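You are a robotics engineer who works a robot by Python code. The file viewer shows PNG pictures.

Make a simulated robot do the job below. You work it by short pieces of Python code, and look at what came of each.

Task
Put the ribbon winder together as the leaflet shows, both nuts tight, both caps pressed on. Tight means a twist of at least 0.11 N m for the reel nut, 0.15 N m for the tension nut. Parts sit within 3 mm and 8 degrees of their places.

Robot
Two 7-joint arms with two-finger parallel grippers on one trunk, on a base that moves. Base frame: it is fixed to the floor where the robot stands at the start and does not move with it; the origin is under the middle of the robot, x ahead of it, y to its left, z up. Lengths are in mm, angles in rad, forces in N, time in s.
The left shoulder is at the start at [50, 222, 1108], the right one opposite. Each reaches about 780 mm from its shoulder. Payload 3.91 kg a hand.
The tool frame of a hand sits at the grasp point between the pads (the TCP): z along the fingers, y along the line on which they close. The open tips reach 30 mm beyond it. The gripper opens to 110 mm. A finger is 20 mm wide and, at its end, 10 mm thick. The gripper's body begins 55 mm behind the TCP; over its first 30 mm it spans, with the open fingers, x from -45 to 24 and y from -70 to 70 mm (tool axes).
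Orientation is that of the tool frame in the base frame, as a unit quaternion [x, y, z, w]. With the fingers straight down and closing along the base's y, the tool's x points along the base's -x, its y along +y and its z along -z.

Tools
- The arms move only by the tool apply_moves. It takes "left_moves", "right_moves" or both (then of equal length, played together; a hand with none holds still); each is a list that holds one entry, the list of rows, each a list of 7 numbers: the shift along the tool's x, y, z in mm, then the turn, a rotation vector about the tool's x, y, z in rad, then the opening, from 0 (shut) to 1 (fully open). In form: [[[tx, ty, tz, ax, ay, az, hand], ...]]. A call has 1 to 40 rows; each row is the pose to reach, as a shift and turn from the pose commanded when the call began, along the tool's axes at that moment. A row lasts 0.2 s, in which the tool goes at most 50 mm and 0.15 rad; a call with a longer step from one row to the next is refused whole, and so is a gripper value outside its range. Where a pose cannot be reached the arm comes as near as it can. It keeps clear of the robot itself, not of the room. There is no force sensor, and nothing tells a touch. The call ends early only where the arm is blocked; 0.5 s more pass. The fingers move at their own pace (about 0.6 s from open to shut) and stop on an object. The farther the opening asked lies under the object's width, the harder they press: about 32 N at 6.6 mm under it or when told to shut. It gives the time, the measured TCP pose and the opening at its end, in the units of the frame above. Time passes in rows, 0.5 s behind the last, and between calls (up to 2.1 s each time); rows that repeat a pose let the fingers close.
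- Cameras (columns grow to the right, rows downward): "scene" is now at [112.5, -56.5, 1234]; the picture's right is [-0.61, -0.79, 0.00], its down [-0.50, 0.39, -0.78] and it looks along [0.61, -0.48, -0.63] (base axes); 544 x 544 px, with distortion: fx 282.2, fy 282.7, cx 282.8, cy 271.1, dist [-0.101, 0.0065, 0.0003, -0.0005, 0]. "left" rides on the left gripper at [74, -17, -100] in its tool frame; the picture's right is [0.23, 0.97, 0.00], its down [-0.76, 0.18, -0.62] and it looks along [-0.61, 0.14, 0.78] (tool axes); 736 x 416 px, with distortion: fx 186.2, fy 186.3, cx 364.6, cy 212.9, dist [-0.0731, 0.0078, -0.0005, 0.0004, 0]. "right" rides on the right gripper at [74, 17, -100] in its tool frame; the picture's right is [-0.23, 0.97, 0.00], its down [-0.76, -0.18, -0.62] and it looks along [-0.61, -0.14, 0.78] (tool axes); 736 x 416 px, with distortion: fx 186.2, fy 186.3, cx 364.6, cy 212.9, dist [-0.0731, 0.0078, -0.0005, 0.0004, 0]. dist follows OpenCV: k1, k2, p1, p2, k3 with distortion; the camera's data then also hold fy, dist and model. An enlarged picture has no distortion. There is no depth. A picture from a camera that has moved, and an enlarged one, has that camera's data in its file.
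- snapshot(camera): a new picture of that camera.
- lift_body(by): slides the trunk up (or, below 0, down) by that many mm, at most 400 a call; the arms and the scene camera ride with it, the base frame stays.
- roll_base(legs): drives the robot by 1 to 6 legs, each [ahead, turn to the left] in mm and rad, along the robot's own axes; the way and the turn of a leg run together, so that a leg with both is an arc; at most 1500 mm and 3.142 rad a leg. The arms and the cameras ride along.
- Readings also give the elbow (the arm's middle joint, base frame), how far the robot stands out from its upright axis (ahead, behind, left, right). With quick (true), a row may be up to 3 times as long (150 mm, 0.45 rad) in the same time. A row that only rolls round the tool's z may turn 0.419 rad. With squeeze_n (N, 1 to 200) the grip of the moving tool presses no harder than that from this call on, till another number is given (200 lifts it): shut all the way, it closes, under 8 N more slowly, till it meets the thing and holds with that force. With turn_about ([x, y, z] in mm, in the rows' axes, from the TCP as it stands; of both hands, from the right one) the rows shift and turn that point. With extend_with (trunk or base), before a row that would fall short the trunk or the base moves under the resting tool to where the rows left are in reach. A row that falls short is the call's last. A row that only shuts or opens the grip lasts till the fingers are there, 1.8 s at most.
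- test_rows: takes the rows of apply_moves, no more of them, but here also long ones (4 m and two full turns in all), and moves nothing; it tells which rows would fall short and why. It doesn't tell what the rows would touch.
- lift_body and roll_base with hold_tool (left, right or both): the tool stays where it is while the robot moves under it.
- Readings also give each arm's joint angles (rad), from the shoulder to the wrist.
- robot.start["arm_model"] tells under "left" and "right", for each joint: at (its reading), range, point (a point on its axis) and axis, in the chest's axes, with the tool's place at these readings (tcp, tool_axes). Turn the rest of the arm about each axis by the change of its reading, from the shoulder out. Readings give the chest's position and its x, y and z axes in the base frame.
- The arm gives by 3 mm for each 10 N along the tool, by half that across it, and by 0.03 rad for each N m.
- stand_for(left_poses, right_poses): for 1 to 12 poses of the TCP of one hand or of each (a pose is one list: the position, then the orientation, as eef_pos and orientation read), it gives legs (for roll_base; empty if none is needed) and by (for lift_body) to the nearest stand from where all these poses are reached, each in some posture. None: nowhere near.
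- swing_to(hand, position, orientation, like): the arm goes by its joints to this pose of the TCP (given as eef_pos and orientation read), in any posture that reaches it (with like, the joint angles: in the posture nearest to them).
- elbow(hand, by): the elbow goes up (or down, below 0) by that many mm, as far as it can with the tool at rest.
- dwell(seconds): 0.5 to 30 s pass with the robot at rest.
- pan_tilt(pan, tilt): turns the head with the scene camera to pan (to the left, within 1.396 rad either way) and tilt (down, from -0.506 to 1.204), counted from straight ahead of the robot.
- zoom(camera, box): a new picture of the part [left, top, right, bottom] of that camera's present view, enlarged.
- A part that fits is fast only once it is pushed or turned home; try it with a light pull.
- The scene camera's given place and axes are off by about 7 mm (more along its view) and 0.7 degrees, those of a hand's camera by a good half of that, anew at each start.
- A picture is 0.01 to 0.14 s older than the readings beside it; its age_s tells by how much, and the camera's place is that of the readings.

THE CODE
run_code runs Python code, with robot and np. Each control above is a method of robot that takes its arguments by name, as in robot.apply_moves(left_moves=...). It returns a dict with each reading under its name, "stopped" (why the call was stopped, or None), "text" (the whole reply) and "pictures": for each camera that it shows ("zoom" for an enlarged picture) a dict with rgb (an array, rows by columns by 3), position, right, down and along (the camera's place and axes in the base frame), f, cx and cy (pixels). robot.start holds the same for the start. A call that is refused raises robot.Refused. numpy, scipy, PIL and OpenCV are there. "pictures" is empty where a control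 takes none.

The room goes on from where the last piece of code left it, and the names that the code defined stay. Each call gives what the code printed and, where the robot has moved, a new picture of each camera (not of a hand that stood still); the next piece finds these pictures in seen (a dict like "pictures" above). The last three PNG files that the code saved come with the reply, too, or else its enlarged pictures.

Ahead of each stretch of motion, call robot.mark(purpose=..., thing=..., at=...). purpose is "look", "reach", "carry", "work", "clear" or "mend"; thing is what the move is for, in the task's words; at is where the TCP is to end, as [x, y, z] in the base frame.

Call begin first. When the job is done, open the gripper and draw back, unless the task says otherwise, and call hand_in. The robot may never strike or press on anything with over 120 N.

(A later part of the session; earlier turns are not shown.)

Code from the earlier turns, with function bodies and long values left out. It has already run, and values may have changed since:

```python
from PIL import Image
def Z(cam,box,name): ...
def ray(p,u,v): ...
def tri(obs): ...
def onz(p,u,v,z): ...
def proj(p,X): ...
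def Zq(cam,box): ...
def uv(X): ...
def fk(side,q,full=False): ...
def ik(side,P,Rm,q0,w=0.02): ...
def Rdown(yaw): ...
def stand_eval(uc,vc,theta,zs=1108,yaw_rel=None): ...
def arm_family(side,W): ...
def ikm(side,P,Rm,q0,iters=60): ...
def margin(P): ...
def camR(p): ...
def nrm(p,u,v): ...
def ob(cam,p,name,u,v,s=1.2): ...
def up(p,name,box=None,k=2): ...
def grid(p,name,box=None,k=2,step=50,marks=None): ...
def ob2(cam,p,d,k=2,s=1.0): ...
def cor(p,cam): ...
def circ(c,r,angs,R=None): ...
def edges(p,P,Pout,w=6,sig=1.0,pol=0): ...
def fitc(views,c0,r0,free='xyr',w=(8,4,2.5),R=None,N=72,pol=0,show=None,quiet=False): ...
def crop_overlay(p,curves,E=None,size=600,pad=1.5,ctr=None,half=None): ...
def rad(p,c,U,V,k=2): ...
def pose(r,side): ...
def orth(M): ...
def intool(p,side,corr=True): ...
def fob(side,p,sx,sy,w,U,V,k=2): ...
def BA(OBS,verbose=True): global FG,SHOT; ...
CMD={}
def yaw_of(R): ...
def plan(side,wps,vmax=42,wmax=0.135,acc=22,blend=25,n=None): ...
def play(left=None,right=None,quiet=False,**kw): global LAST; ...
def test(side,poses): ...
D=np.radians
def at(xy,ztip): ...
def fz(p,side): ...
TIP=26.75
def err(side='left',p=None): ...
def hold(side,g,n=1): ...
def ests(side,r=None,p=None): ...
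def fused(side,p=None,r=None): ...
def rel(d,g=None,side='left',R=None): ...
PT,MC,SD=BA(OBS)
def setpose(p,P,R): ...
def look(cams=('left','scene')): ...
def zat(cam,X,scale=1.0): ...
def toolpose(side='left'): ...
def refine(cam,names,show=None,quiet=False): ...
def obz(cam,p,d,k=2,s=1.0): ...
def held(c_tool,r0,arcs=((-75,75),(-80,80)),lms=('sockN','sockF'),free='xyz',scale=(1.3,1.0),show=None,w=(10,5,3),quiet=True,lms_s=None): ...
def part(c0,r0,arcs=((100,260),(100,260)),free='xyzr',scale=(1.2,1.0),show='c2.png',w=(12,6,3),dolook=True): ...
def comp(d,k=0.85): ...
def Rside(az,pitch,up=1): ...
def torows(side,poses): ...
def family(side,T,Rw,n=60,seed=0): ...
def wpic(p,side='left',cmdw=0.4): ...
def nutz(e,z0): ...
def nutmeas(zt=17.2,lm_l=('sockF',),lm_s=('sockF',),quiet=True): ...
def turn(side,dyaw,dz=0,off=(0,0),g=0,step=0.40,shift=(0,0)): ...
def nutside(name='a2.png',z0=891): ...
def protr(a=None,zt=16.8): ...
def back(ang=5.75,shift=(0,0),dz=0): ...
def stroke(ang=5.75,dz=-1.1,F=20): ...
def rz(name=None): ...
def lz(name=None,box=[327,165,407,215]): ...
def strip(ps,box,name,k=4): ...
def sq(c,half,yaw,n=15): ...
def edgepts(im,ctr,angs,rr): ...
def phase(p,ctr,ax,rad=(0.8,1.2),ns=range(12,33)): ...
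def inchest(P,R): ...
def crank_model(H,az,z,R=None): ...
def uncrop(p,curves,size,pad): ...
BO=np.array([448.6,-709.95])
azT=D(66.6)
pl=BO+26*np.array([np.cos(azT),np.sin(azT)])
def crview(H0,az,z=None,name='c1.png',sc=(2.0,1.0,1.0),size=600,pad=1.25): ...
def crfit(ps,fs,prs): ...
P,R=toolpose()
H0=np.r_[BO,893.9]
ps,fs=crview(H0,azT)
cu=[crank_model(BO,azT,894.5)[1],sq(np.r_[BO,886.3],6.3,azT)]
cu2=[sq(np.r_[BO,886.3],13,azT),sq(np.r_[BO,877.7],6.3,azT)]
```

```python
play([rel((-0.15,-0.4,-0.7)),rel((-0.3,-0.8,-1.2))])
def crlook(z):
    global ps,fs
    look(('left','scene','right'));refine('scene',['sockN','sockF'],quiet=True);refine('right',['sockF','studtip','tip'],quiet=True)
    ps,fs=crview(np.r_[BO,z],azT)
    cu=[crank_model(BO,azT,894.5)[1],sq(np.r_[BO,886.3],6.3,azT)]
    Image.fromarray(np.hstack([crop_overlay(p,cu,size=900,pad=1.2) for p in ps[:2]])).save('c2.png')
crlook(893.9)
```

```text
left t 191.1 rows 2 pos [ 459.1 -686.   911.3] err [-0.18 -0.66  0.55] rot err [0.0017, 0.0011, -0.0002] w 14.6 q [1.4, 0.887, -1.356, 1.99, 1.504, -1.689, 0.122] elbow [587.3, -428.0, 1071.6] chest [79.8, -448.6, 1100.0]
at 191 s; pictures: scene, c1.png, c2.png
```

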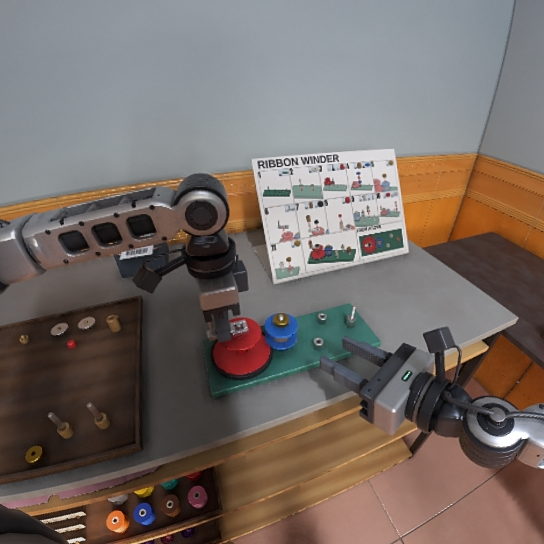

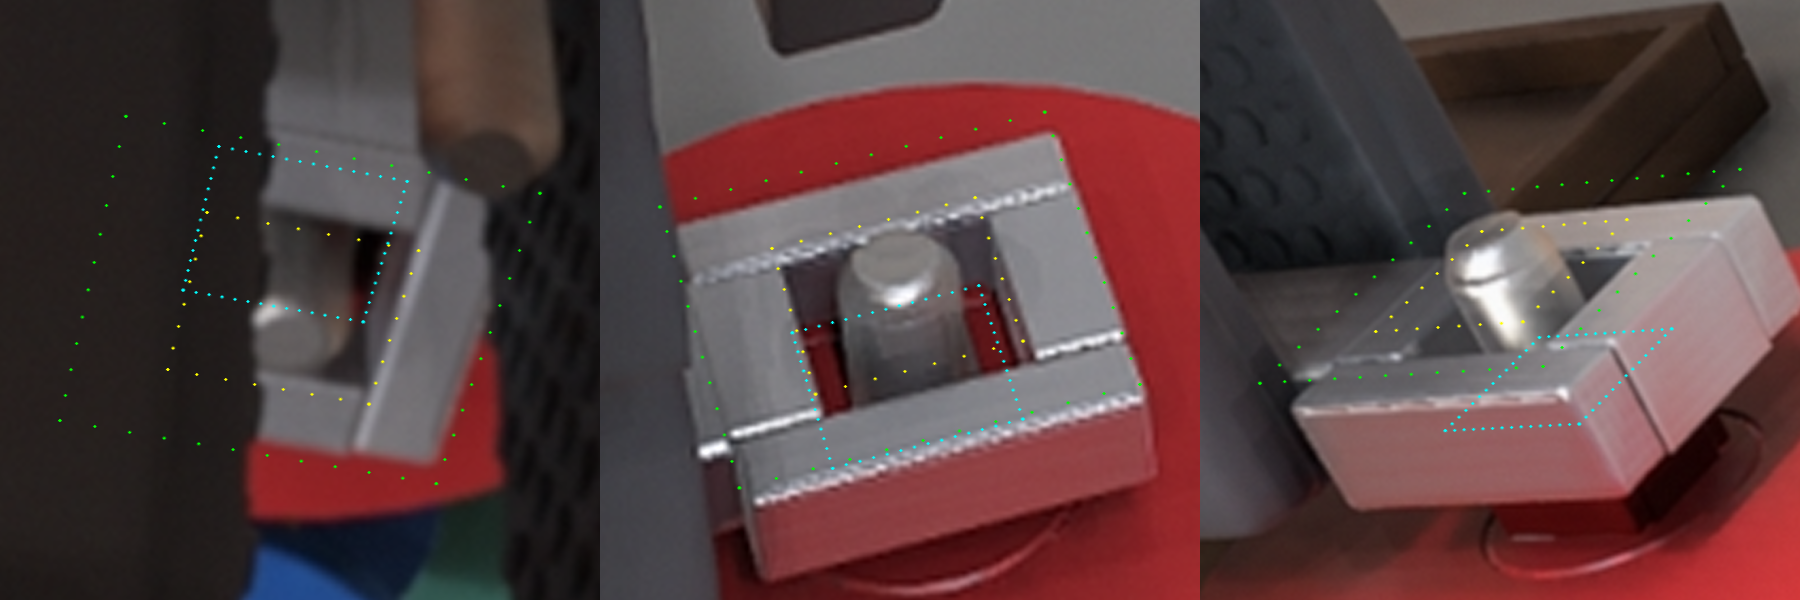

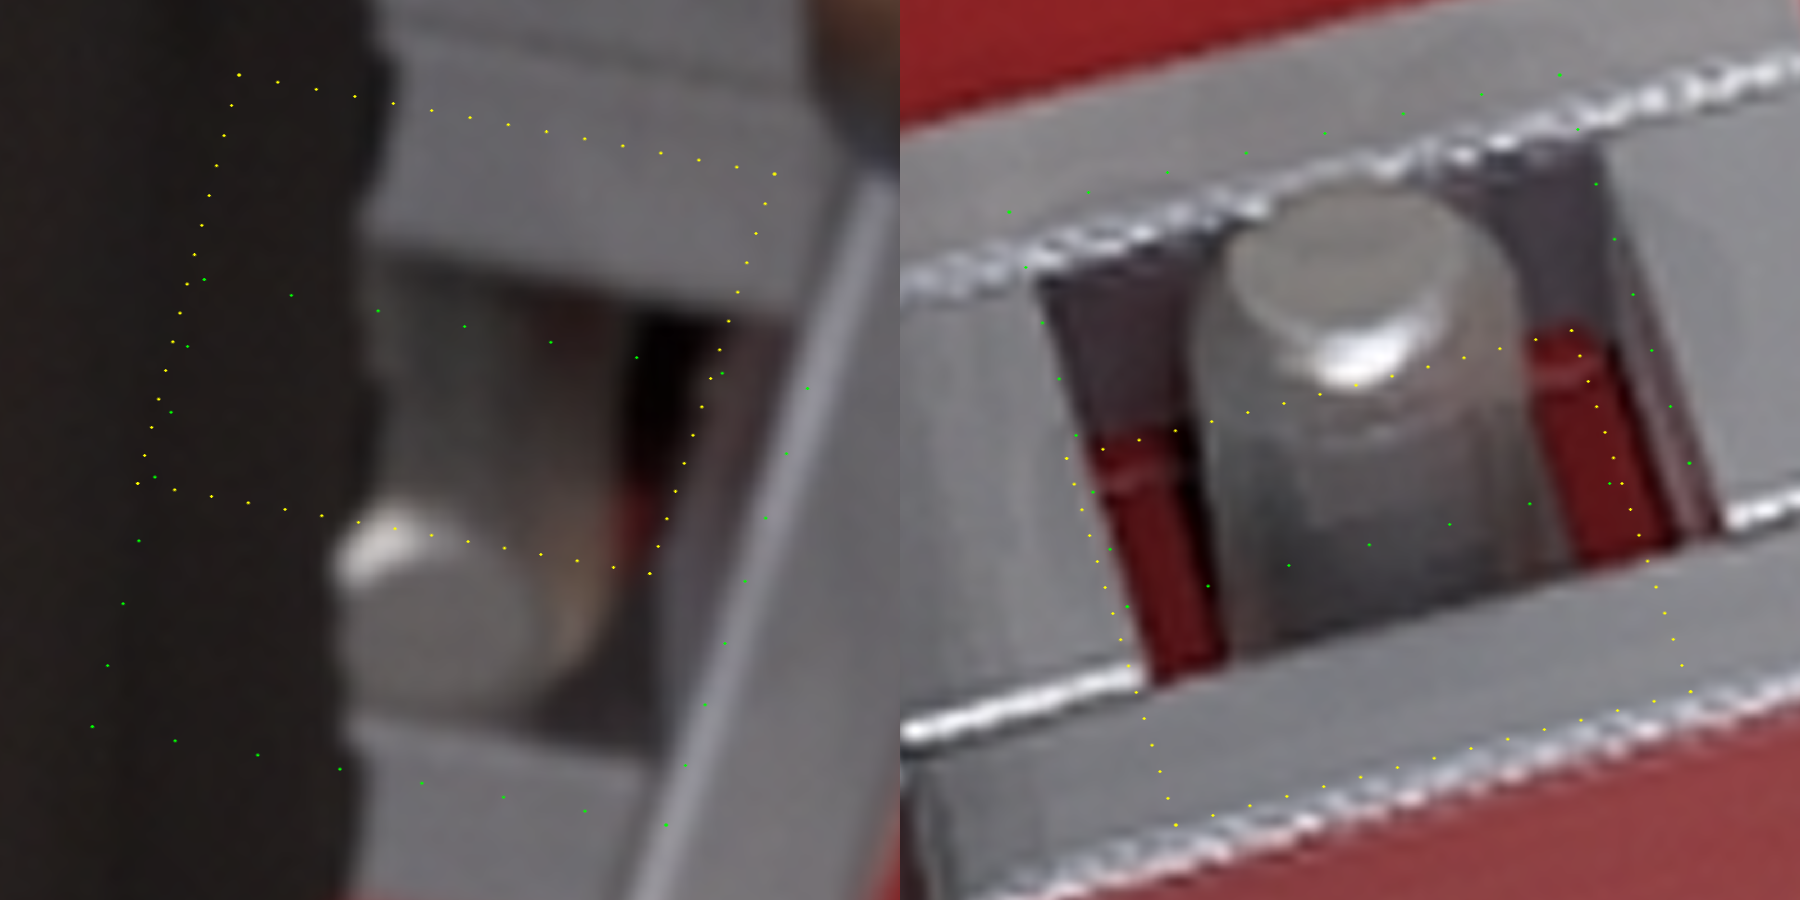

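```python
robot.mark(purpose='carry',thing='crank',at=(CMD['left'][0]+[0,0,-8]).tolist())
play([rel((0,0.1,-2.5)),rel((0,0.2,-5.5)),rel((0,0.2,-8))])
crlook(885.7)
```

```text
left t 192.0 rows 3 pos [ 459.8 -685.5  904.9] err [ 0.52 -0.36  2.15] rot err [-0.0017, -0.0011, -0.0002] w 14.6 q [1.386, 0.89, -1.363, 1.99, 1.489, -1.674, 0.117] elbow [584.7, -428.5, 1065.5] chest [79.4, -448.3, 1100.2]
at 192 s; pictures: scene, left, c1.png, c2.png
```

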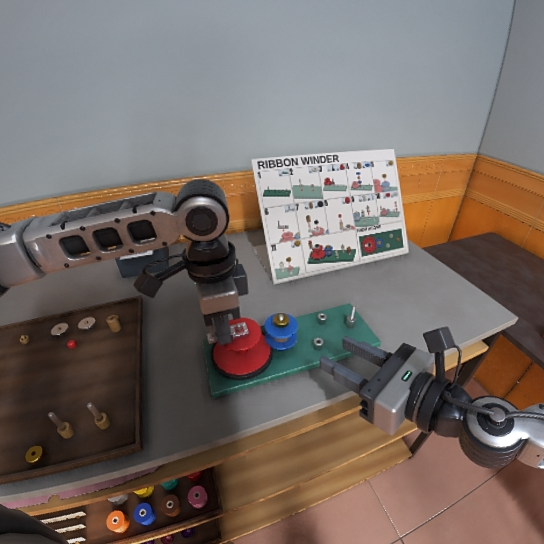

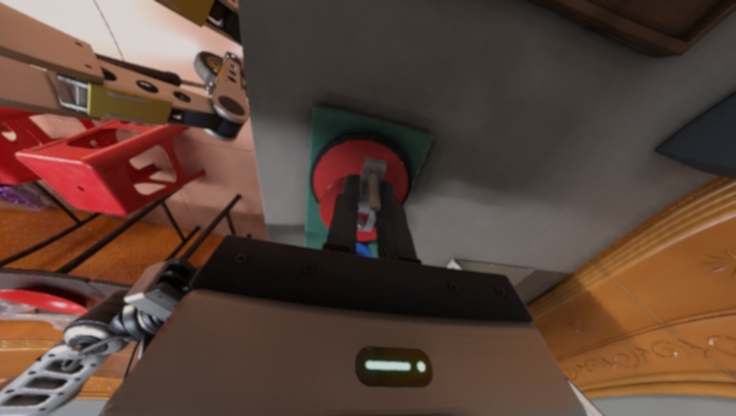

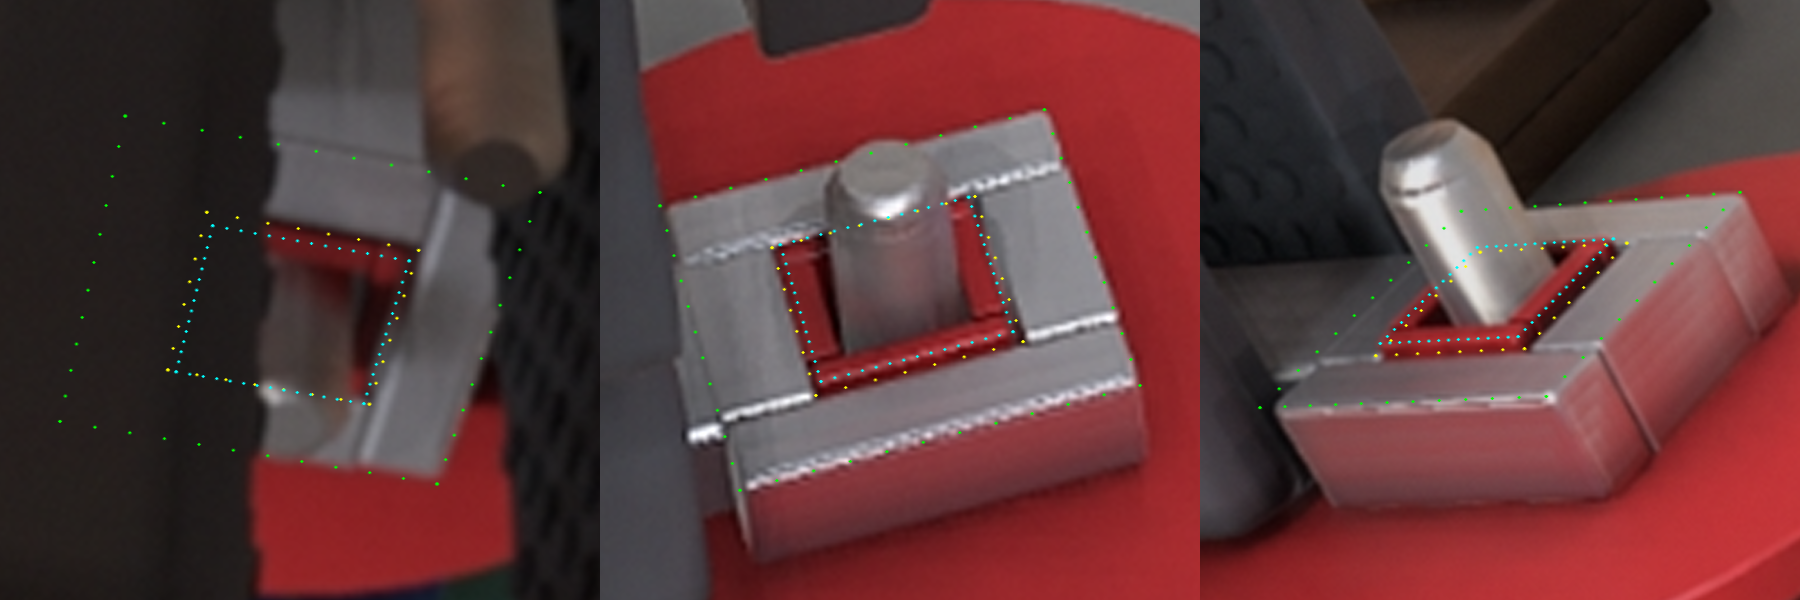

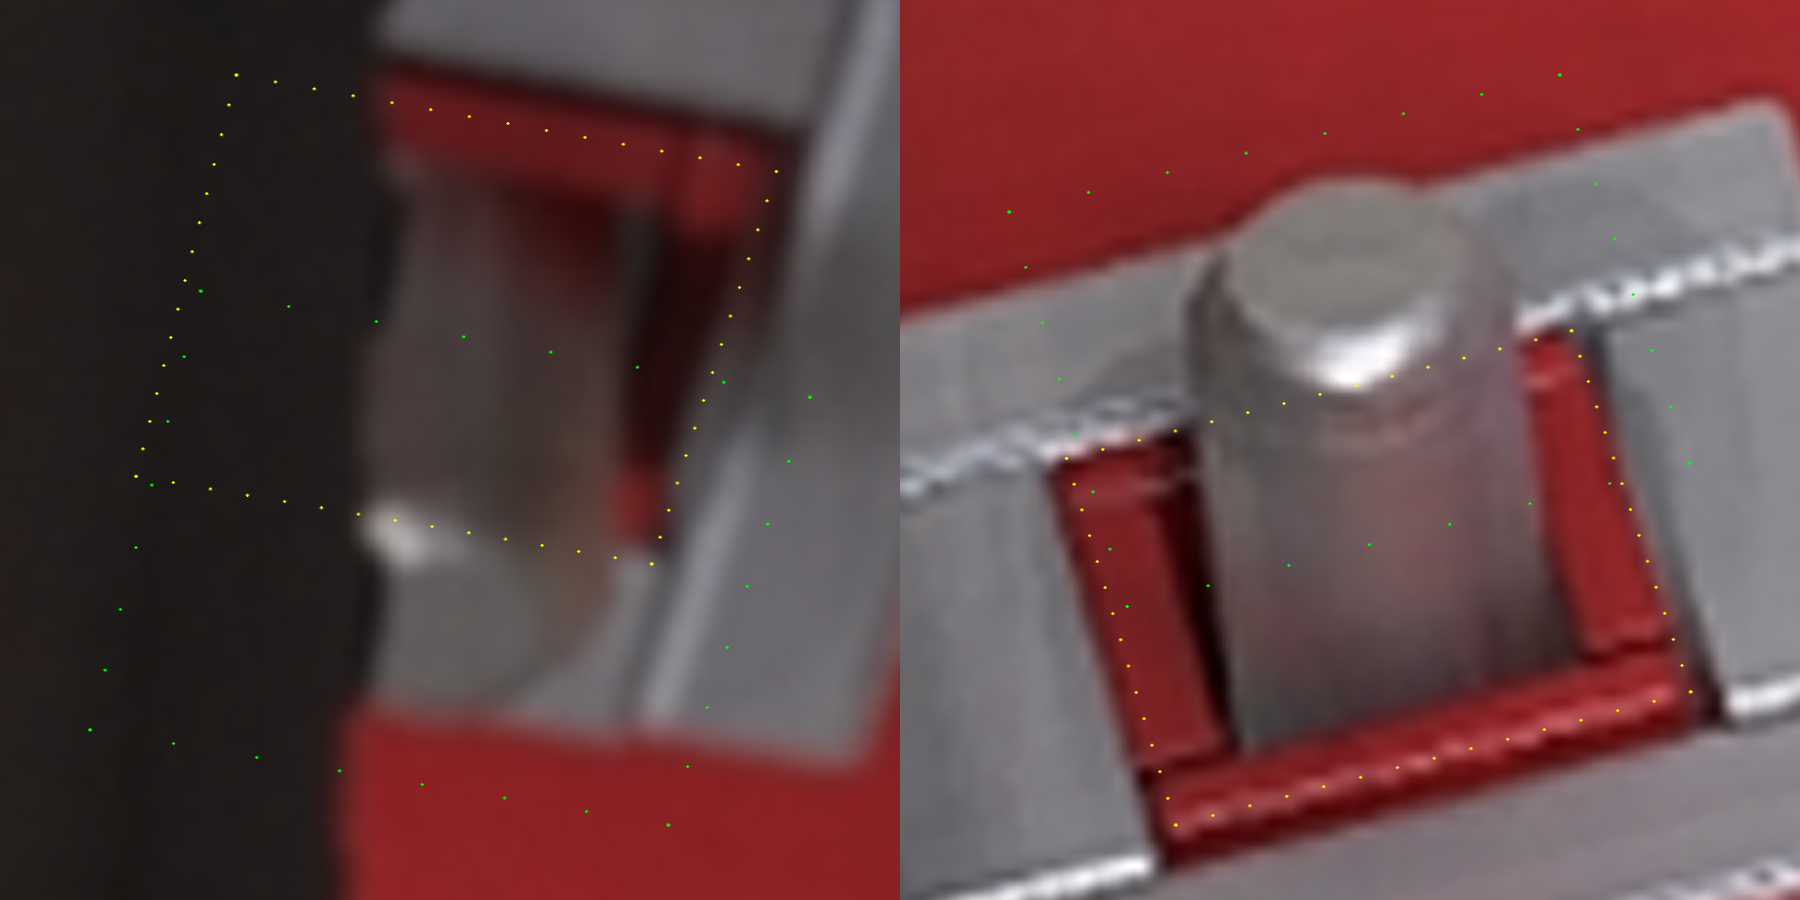

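```python
b=zat('scene',np.array([690,-535,830.]),1.0);up(b,'c1.png')
c,r=fitc([(b,[(100,260)])],np.array([679.2,-558,842.5]),9,'xyr',w=(10,5,3),show='c2.png')
print(uv(c))
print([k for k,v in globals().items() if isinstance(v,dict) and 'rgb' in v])
```

```text
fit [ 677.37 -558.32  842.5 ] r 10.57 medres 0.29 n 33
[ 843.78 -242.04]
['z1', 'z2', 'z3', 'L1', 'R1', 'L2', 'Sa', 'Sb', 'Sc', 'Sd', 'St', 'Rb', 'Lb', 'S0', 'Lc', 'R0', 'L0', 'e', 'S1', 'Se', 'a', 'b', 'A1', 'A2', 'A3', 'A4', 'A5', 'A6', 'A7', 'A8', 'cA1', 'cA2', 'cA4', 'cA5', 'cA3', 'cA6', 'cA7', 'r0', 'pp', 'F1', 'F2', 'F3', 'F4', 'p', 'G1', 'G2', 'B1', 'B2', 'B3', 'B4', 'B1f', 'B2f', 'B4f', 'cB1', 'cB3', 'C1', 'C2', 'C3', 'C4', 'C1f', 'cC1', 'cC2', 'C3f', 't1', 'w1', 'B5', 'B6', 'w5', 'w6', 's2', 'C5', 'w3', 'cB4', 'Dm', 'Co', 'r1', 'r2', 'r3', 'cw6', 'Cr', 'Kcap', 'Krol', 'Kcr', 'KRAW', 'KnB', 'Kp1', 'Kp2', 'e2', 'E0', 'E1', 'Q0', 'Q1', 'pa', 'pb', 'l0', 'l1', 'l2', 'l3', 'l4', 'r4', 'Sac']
at 192 s; pictures: c1.png, c2.png
```

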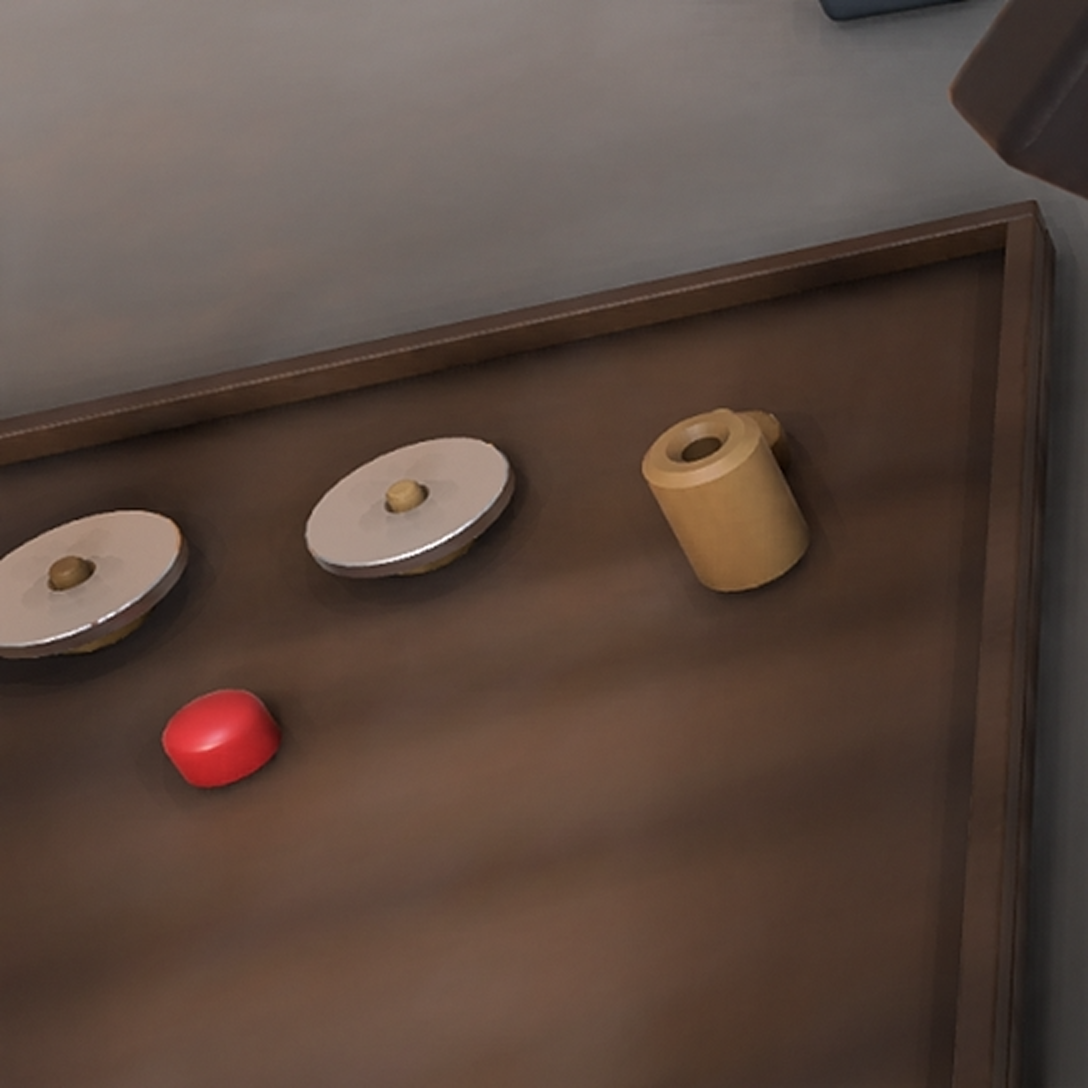

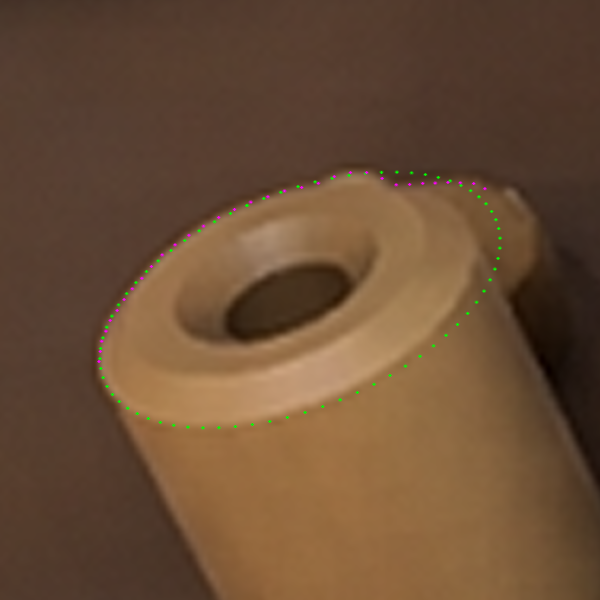

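```python
robot.mark(purpose='clear',thing='crank',at=at(pl,936).tolist())
Pl=CMD['left'][0].copy();HD=np.array([678.8,-557.8])
play([rel((0,0,1.0),.23)],quiet=True)
robot.mark(purpose='reach',thing='wooden handle',at=at(HD,828).tolist())
wps=[(at(Pl[:2],946),Rdown(D(64)),.25),(at((580,-610),935),Rdown(D(25)),.28),(at(HD,880),Rdown(D(-10)),.3),(at(HD,852),Rdown(D(-15)),.3)]
pl_=plan('left',wps,wmax=0.147,acc=26,blend=14);print(len(pl_),[np.round(p[0]-[0,0,TIP]).tolist() for p in pl_[:6]])
play(pl_)
c,d,a,b=part(np.r_[HD,842.5],7.7,arcs=((100,260),(120,170)),free='xy',scale=(1.0,1.0))
```

```text
13 [[459.0, -685.0, 890.0], [459.0, -685.0, 927.0], [473.0, -677.0, 945.0], [498.0, -661.0, 942.0], [523.0, -645.0, 940.0], [548.0, -630.0, 938.0]]
left t 195.9 rows 13 pos [ 679.6 -557.5  879.4] err [0.8  0.3  0.65] rot err [0.0003, 0.002, 0.0012] w 32.9 q [1.283, 1.37, -1.34, 1.642, 1.511, -1.524, -2.121] elbow [582.0, -287.6, 1082.0] chest [80.1, -449.7, 1102.4]
fit [ 678.17 -558.32  842.5 ] r 7.7 medres 1.02 n 39
  tool-cmd [1.31 0.36 0.75] in tool [-1.63  1.35 37.  ]
at 196 s; pictures: scene, left, c2.png
```

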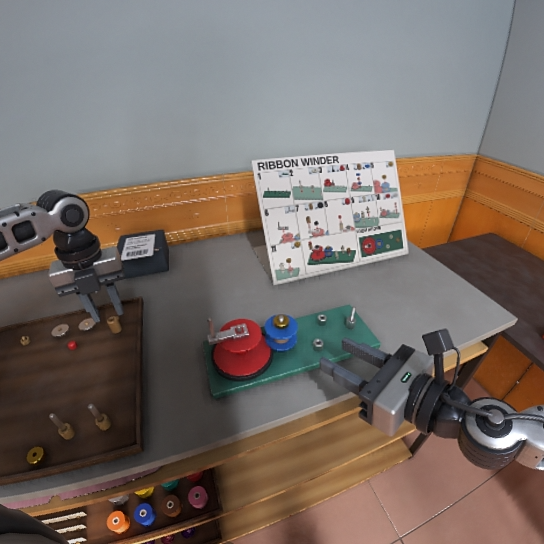

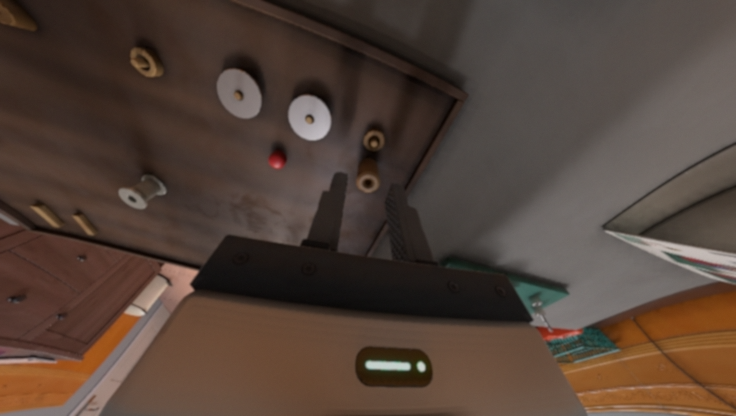

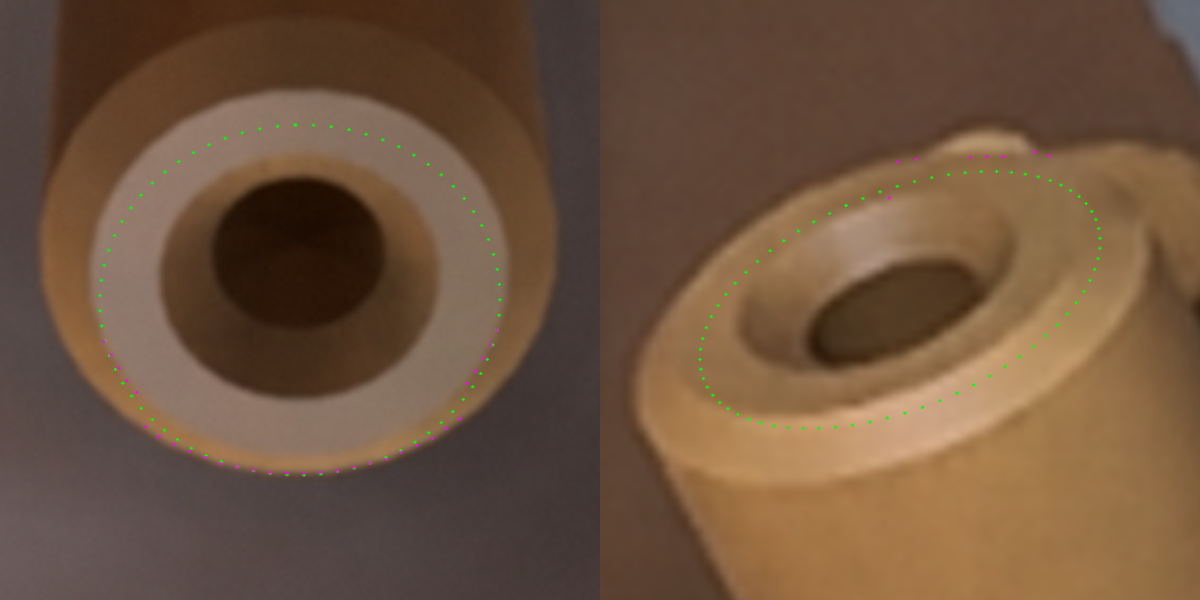

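```python
c,r=fitc([(a,None),(b,None)],np.array([679.5,-558.3,841.2]),3.35,'xyzr',w=(7,4,3),show='c2.png')
P,R=toolpose();print(P,R.T@(c-P));HB=c.copy()
# crank pin
look(('right',));refine('scene',['sockN','sockF']);refine('right',['sockF','studtip','tip'])
CP0=np.r_[BO+43.5*np.array([np.cos(azT),np.sin(azT)]),926.3]
b2,c2=zat('scene',CP0-[0,0,18],1.0),zat('right',CP0-[0,0,18],1.0)
cu=[circ(CP0,1.7,np.linspace(0,6.28,16)),circ(CP0-[0,0,40.6],3,np.linspace(0,6.28,20))]
Image.fromarray(np.hstack([crop_overlay(p,cu,size=900,pad=1.2) for p in (b2,c2)])).save('c1.png');fb,fc=[uncrop(p,cu,900,1.2) for p in (b2,c2)]
Hs=zat('left',np.array([720,-485,818.]),2.2);up(Hs,'c3.png')
```

```text
fit [ 679.54 -558.3   840.95] r 3.33 medres 0.24 n 144
[ 680.11 -557.44  879.5 ] [-0.32  0.97 38.56]
scene shift [0.2  0.02 0.1 ] mrad [ 0.14 -0.19 -0.03] res [ 0.01  0.   -0.02 -0.01]
right shift [ 0.19 -0.41 -0.21] mrad [ 0.83  0.25 -0.28] res [ 0.01 -0.44  0.01  0.14 -0.02  0.07]
at 196 s; pictures: c2.png, c1.png, c3.png
```

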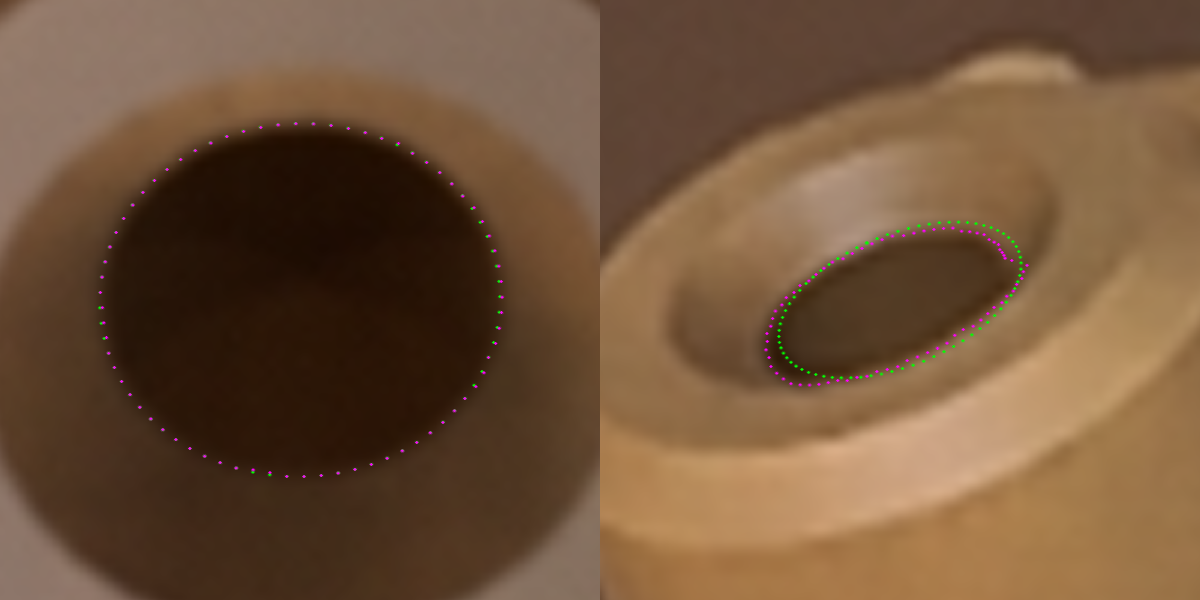

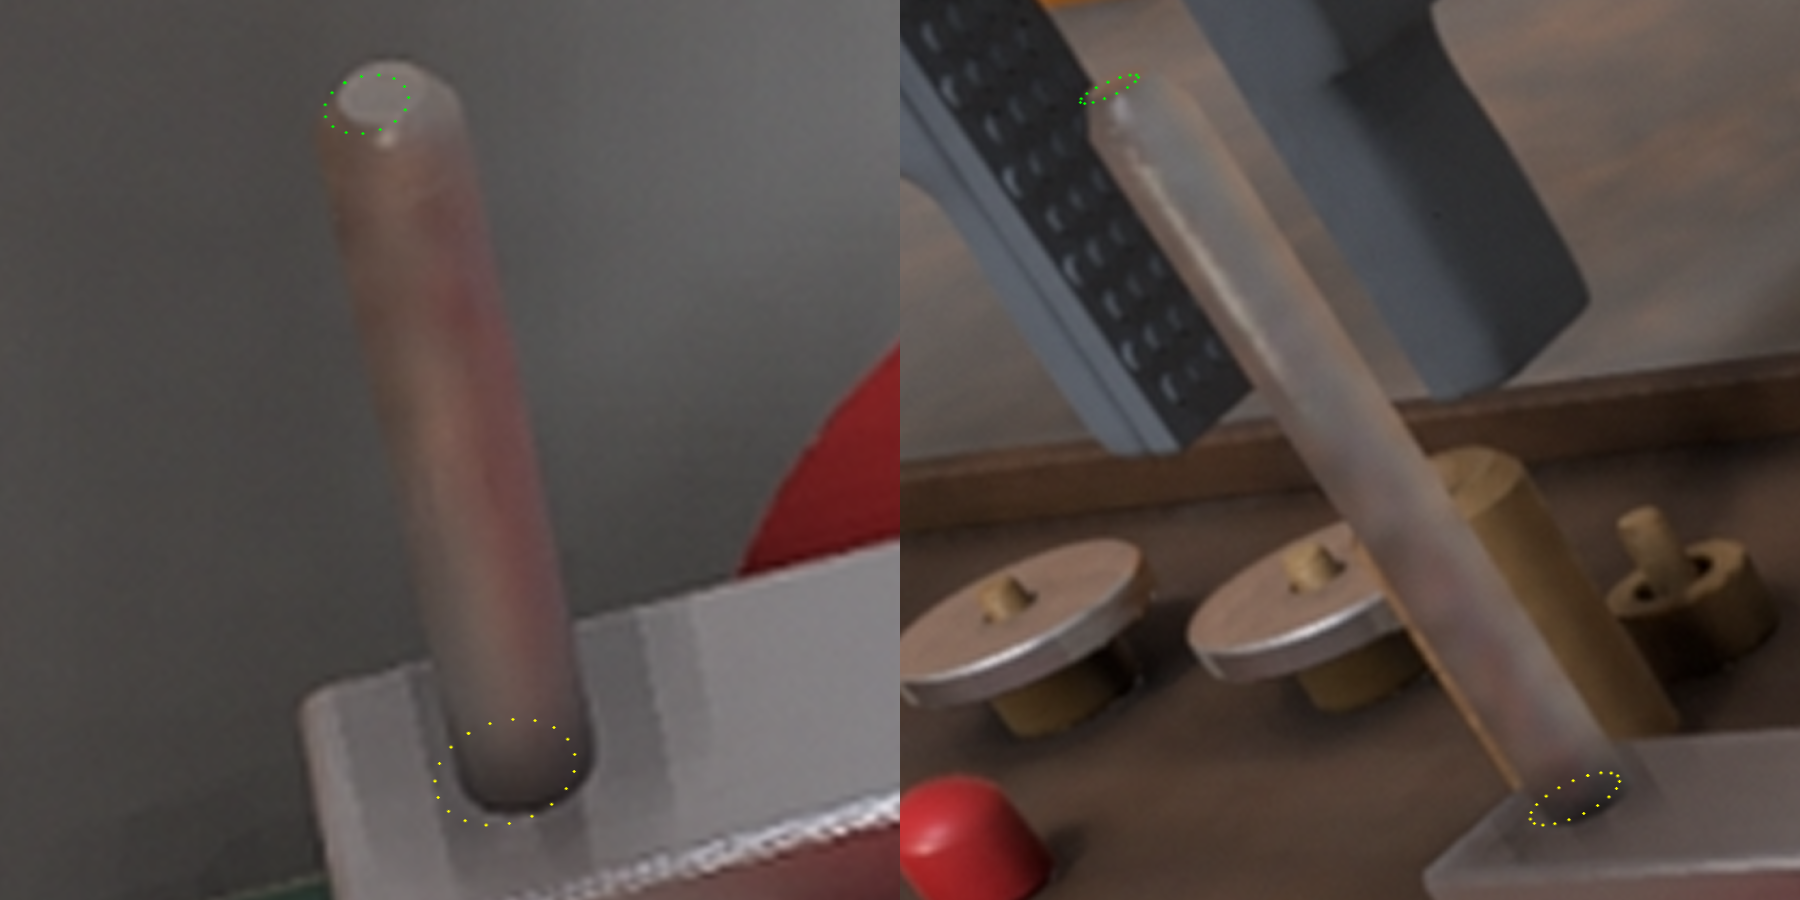

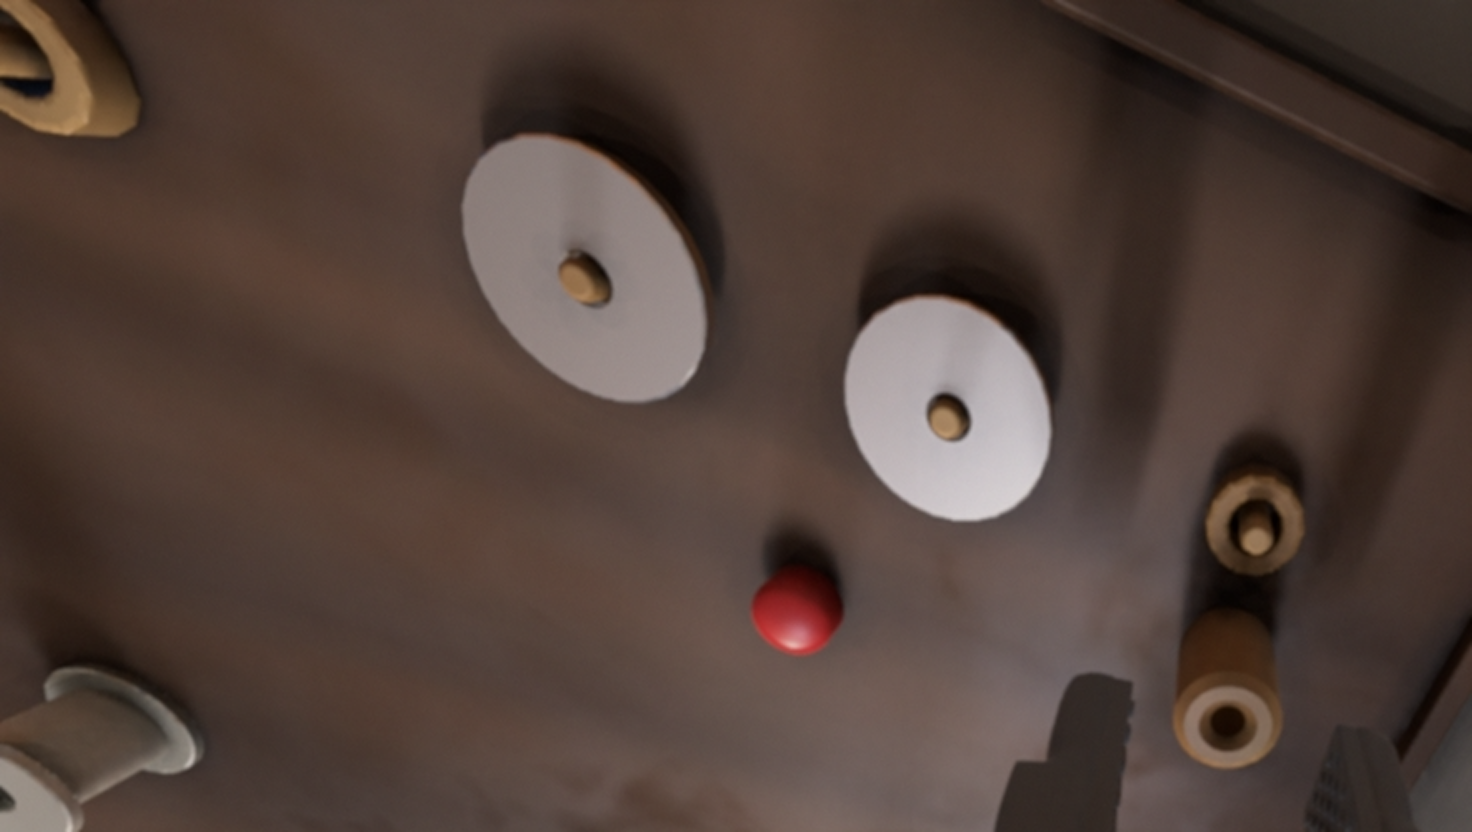

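```python
CP,e_=tri([(b2,*fb(380,92)),(c2,*fc(1119-900,87))]);print(CP,e_)
print(tri([(b2,*fb(524,762)),(c2,*fc(1572-900,797))]))
for nm,c0 in (('steelL',(749.2,-462,821.5)),('steelR',(728.3,-513,821.5))):
    s_=zat('scene',np.array(c0),1.0);l_=zat('left',np.array(c0),1.2)
    PT[nm+'2'],_=fitc([(l_,[(100,260)]),(s_,[(100,260)])],np.array(c0),17,'xyzr',w=(12,6,3))
G=at((678.8,-558.4),828.3)
play(plan('left',[(G,CMD['left'][1],.27)],vmax=14),quiet=True)
play(hold('left',0.0),squeeze_n=20)
robot.mark(purpose='carry',thing='wooden handle',at=at(CP[:2],903).tolist())
zh=CP[2]+4+17.5
wps=[(G+[0,0,35],CMD['left'][1],0),(at((600,-600),935),Rdown(D(-20)),0),(at(CP[:2]+[22,12],zh+12),Rdown(D(-24)),0),(at(CP[:2],zh),Rdown(D(-25)),0)]
pl_=plan('left',wps,acc=20,blend=20);print(len(pl_),[np.round(p[0]-[0,0,TIP]).tolist() for p in pl_[-5:]])
play(pl_)
look(('left','scene','right'));refine('scene',['sockN','sockF']);refine('right',['sockF','studtip','tip']);refine('left',['sockF','tip'])
P,R=toolpose();print(P-CMD['left'][0])
c0=P+R@[0,0,14.3];a,b=zat('left',c0,1.0),zat('scene',c0-[0,0,20],1.0);c2=zat('right',c0-[0,0,25],1.0)
c,r=fitc([(a,None),(b,[(110,250)])],c0,3.33,'xyz',w=(12,6,3),show='c2.png')
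cu=[circ(c-[0,0,28],10,np.linspace(0,6.28,48)),circ(CP,1.7,np.linspace(0,6.28,16)),circ(c,10,np.linspace(0,6.28,48))]
Image.fromarray(np.hstack([crop_overlay(p,cu,size=600,pad=1.3) for p in (a,b,c2)])).save('c1.png');print(c-CP,R.T@(c-P))
```

```text
[ 465.91 -670.69  926.32] [0.13, 0.13]
(array([ 465.06, -670.56,  886.27]), [0.2, 0.2])
fit [ 748.53 -462.48  823.15] r 16.52 medres 0.25 n 66
fit [ 727.9  -513.36  823.27] r 16.55 medres 0.24 n 62
left t 197.9 rows 1 pos [ 679.  -558.1  855.2] err [0.2  0.3  0.15] rot err [0.0003, 0.002, 0.0012] w 18.6 q [1.236, 1.358, -1.36, 1.632, 1.494, -1.459, -2.115] elbow [579.3, -289.9, 1077.8] chest [80.1, -449.7, 1102.4]
10 [[563.0, -619.0, 943.0], [529.0, -637.0, 951.0], [496.0, -655.0, 958.0], [473.0, -667.0, 952.0], [466.0, -671.0, 948.0]]
left t 200.4 rows 10 pos [ 467.1 -671.9  974.4] err [ 1.19 -1.21 -0.17] rot err [-0.002, 0.0004, 0.0031] w 18.6 q [1.463, 0.916, -1.229, 2.005, 1.62, -1.829, -1.477] elbow [588.9, -420.8, 1090.0] chest [80.3, -449.5, 1105.2]
scene shift [ 0.14 -0.03  0.07] mrad [ 0.11 -0.18 -0.08] res [ 0.03 -0.   -0.03 -0.  ]
right shift [ 0.31 -0.35 -0.33] mrad [ 0.77  0.2  -0.35] res [-0.02 -0.48  0.03  0.14 -0.01  0.08]
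left shift [0.17 0.29 1.09] mrad [0.12 0.7  0.13] res [ 0.05 -0.01 -0.07  0.03]
[ 0.75 -1.23  1.36]
fit [ 468.12 -672.27  962.78] r 3.33 medres 0.23 n 100
[ 2.21 -1.58 36.45] [ 1.47 -0.33 13.16]
at 200 s; pictures: scene, left, c2.png, c1.png
```

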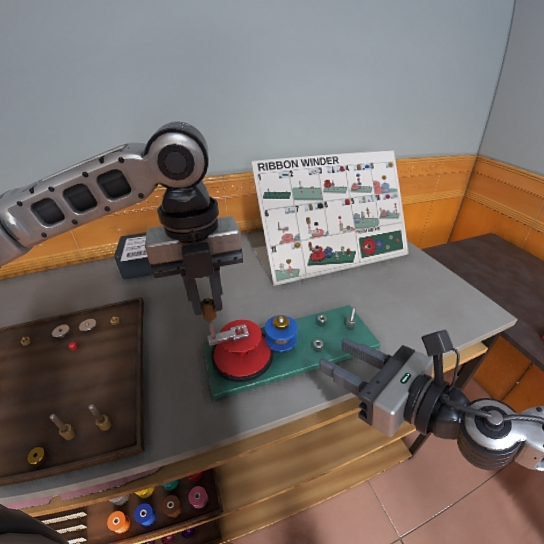

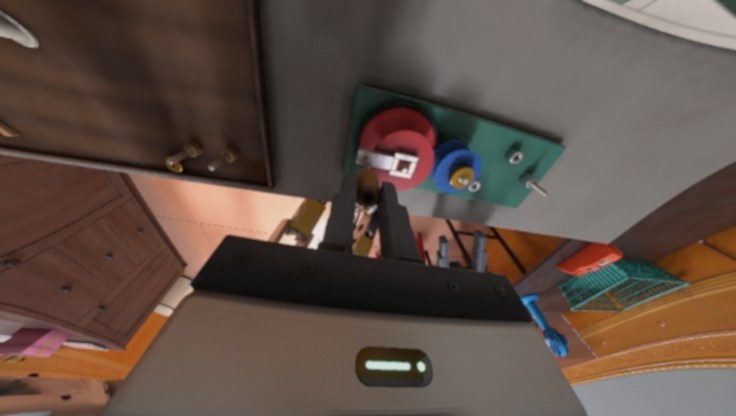

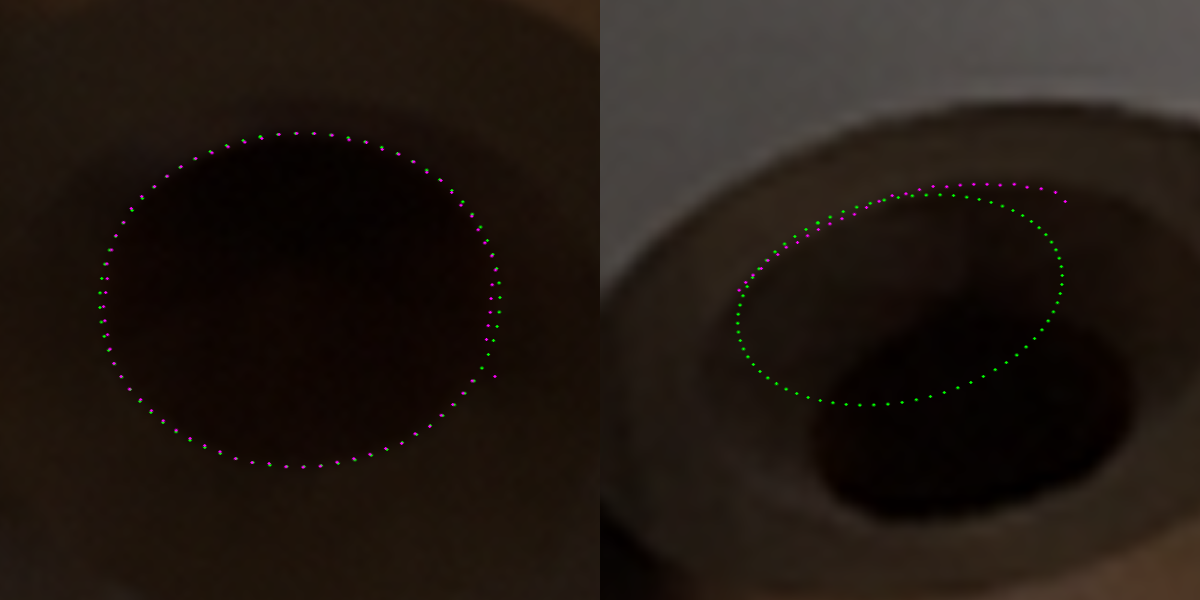

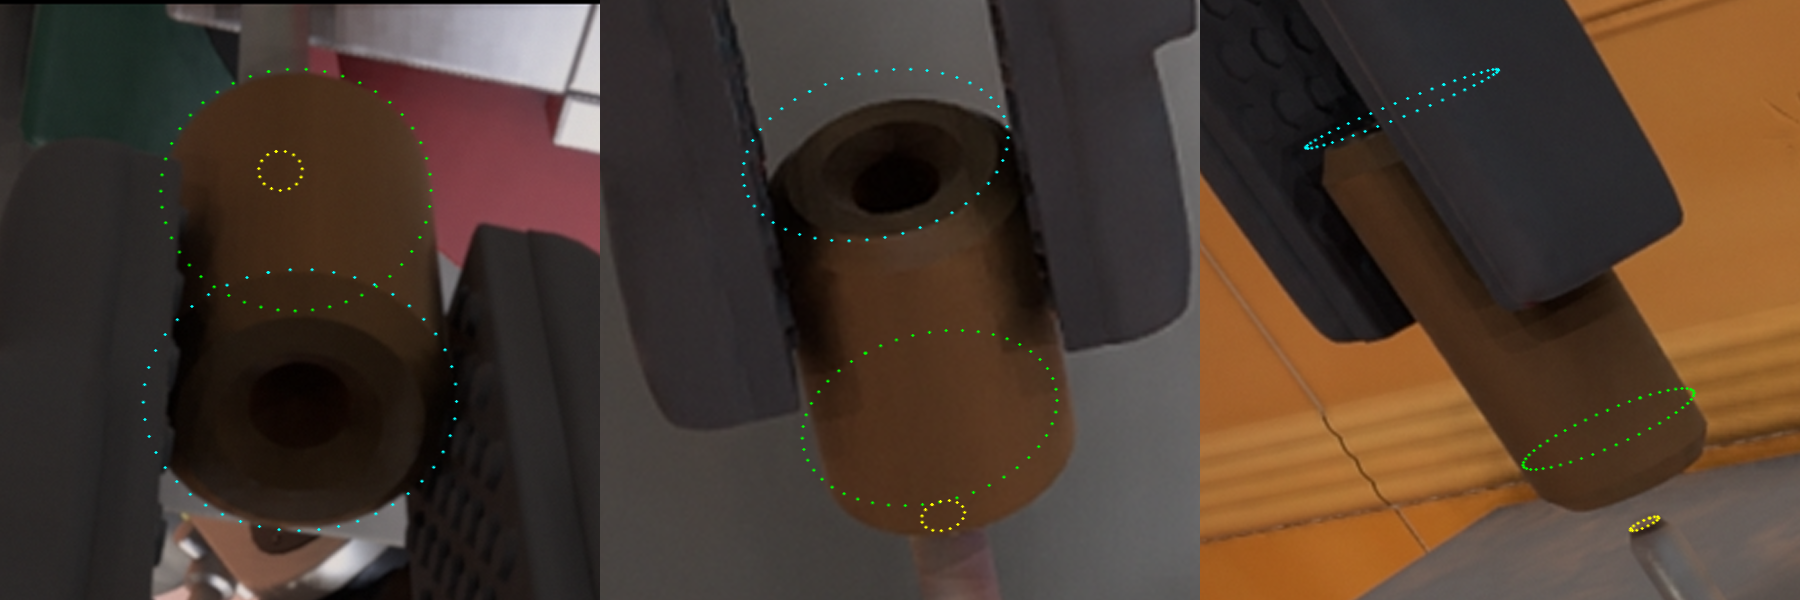

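```python
c0=np.array([466.6,-672.4,932.3])
cb,r=fitc([(a,[(-60,75)]),(b,[(-80,80)]),(c2,[(-110,-75),(75,110)])],c0,10,'xyzr',w=(10,5,3),show='c1.png');print(cb-CP)
ct,r=fitc([(a,None),(b,[(110,250)])],cb+[0,0,28],3.33,'xyz',w=(5,3,2),show='c2.png');print(ct-CP)
```

```text
fit [ 466.59 -672.22  932.52] r 10.15 medres 0.5 n 76
[ 0.68 -1.53  6.19]
fit [ 466.76 -672.01  960.71] r 3.33 medres 0.26 n 97
[ 0.85 -1.32 34.39]
at 200 s; pictures: c1.png, c2.png
```

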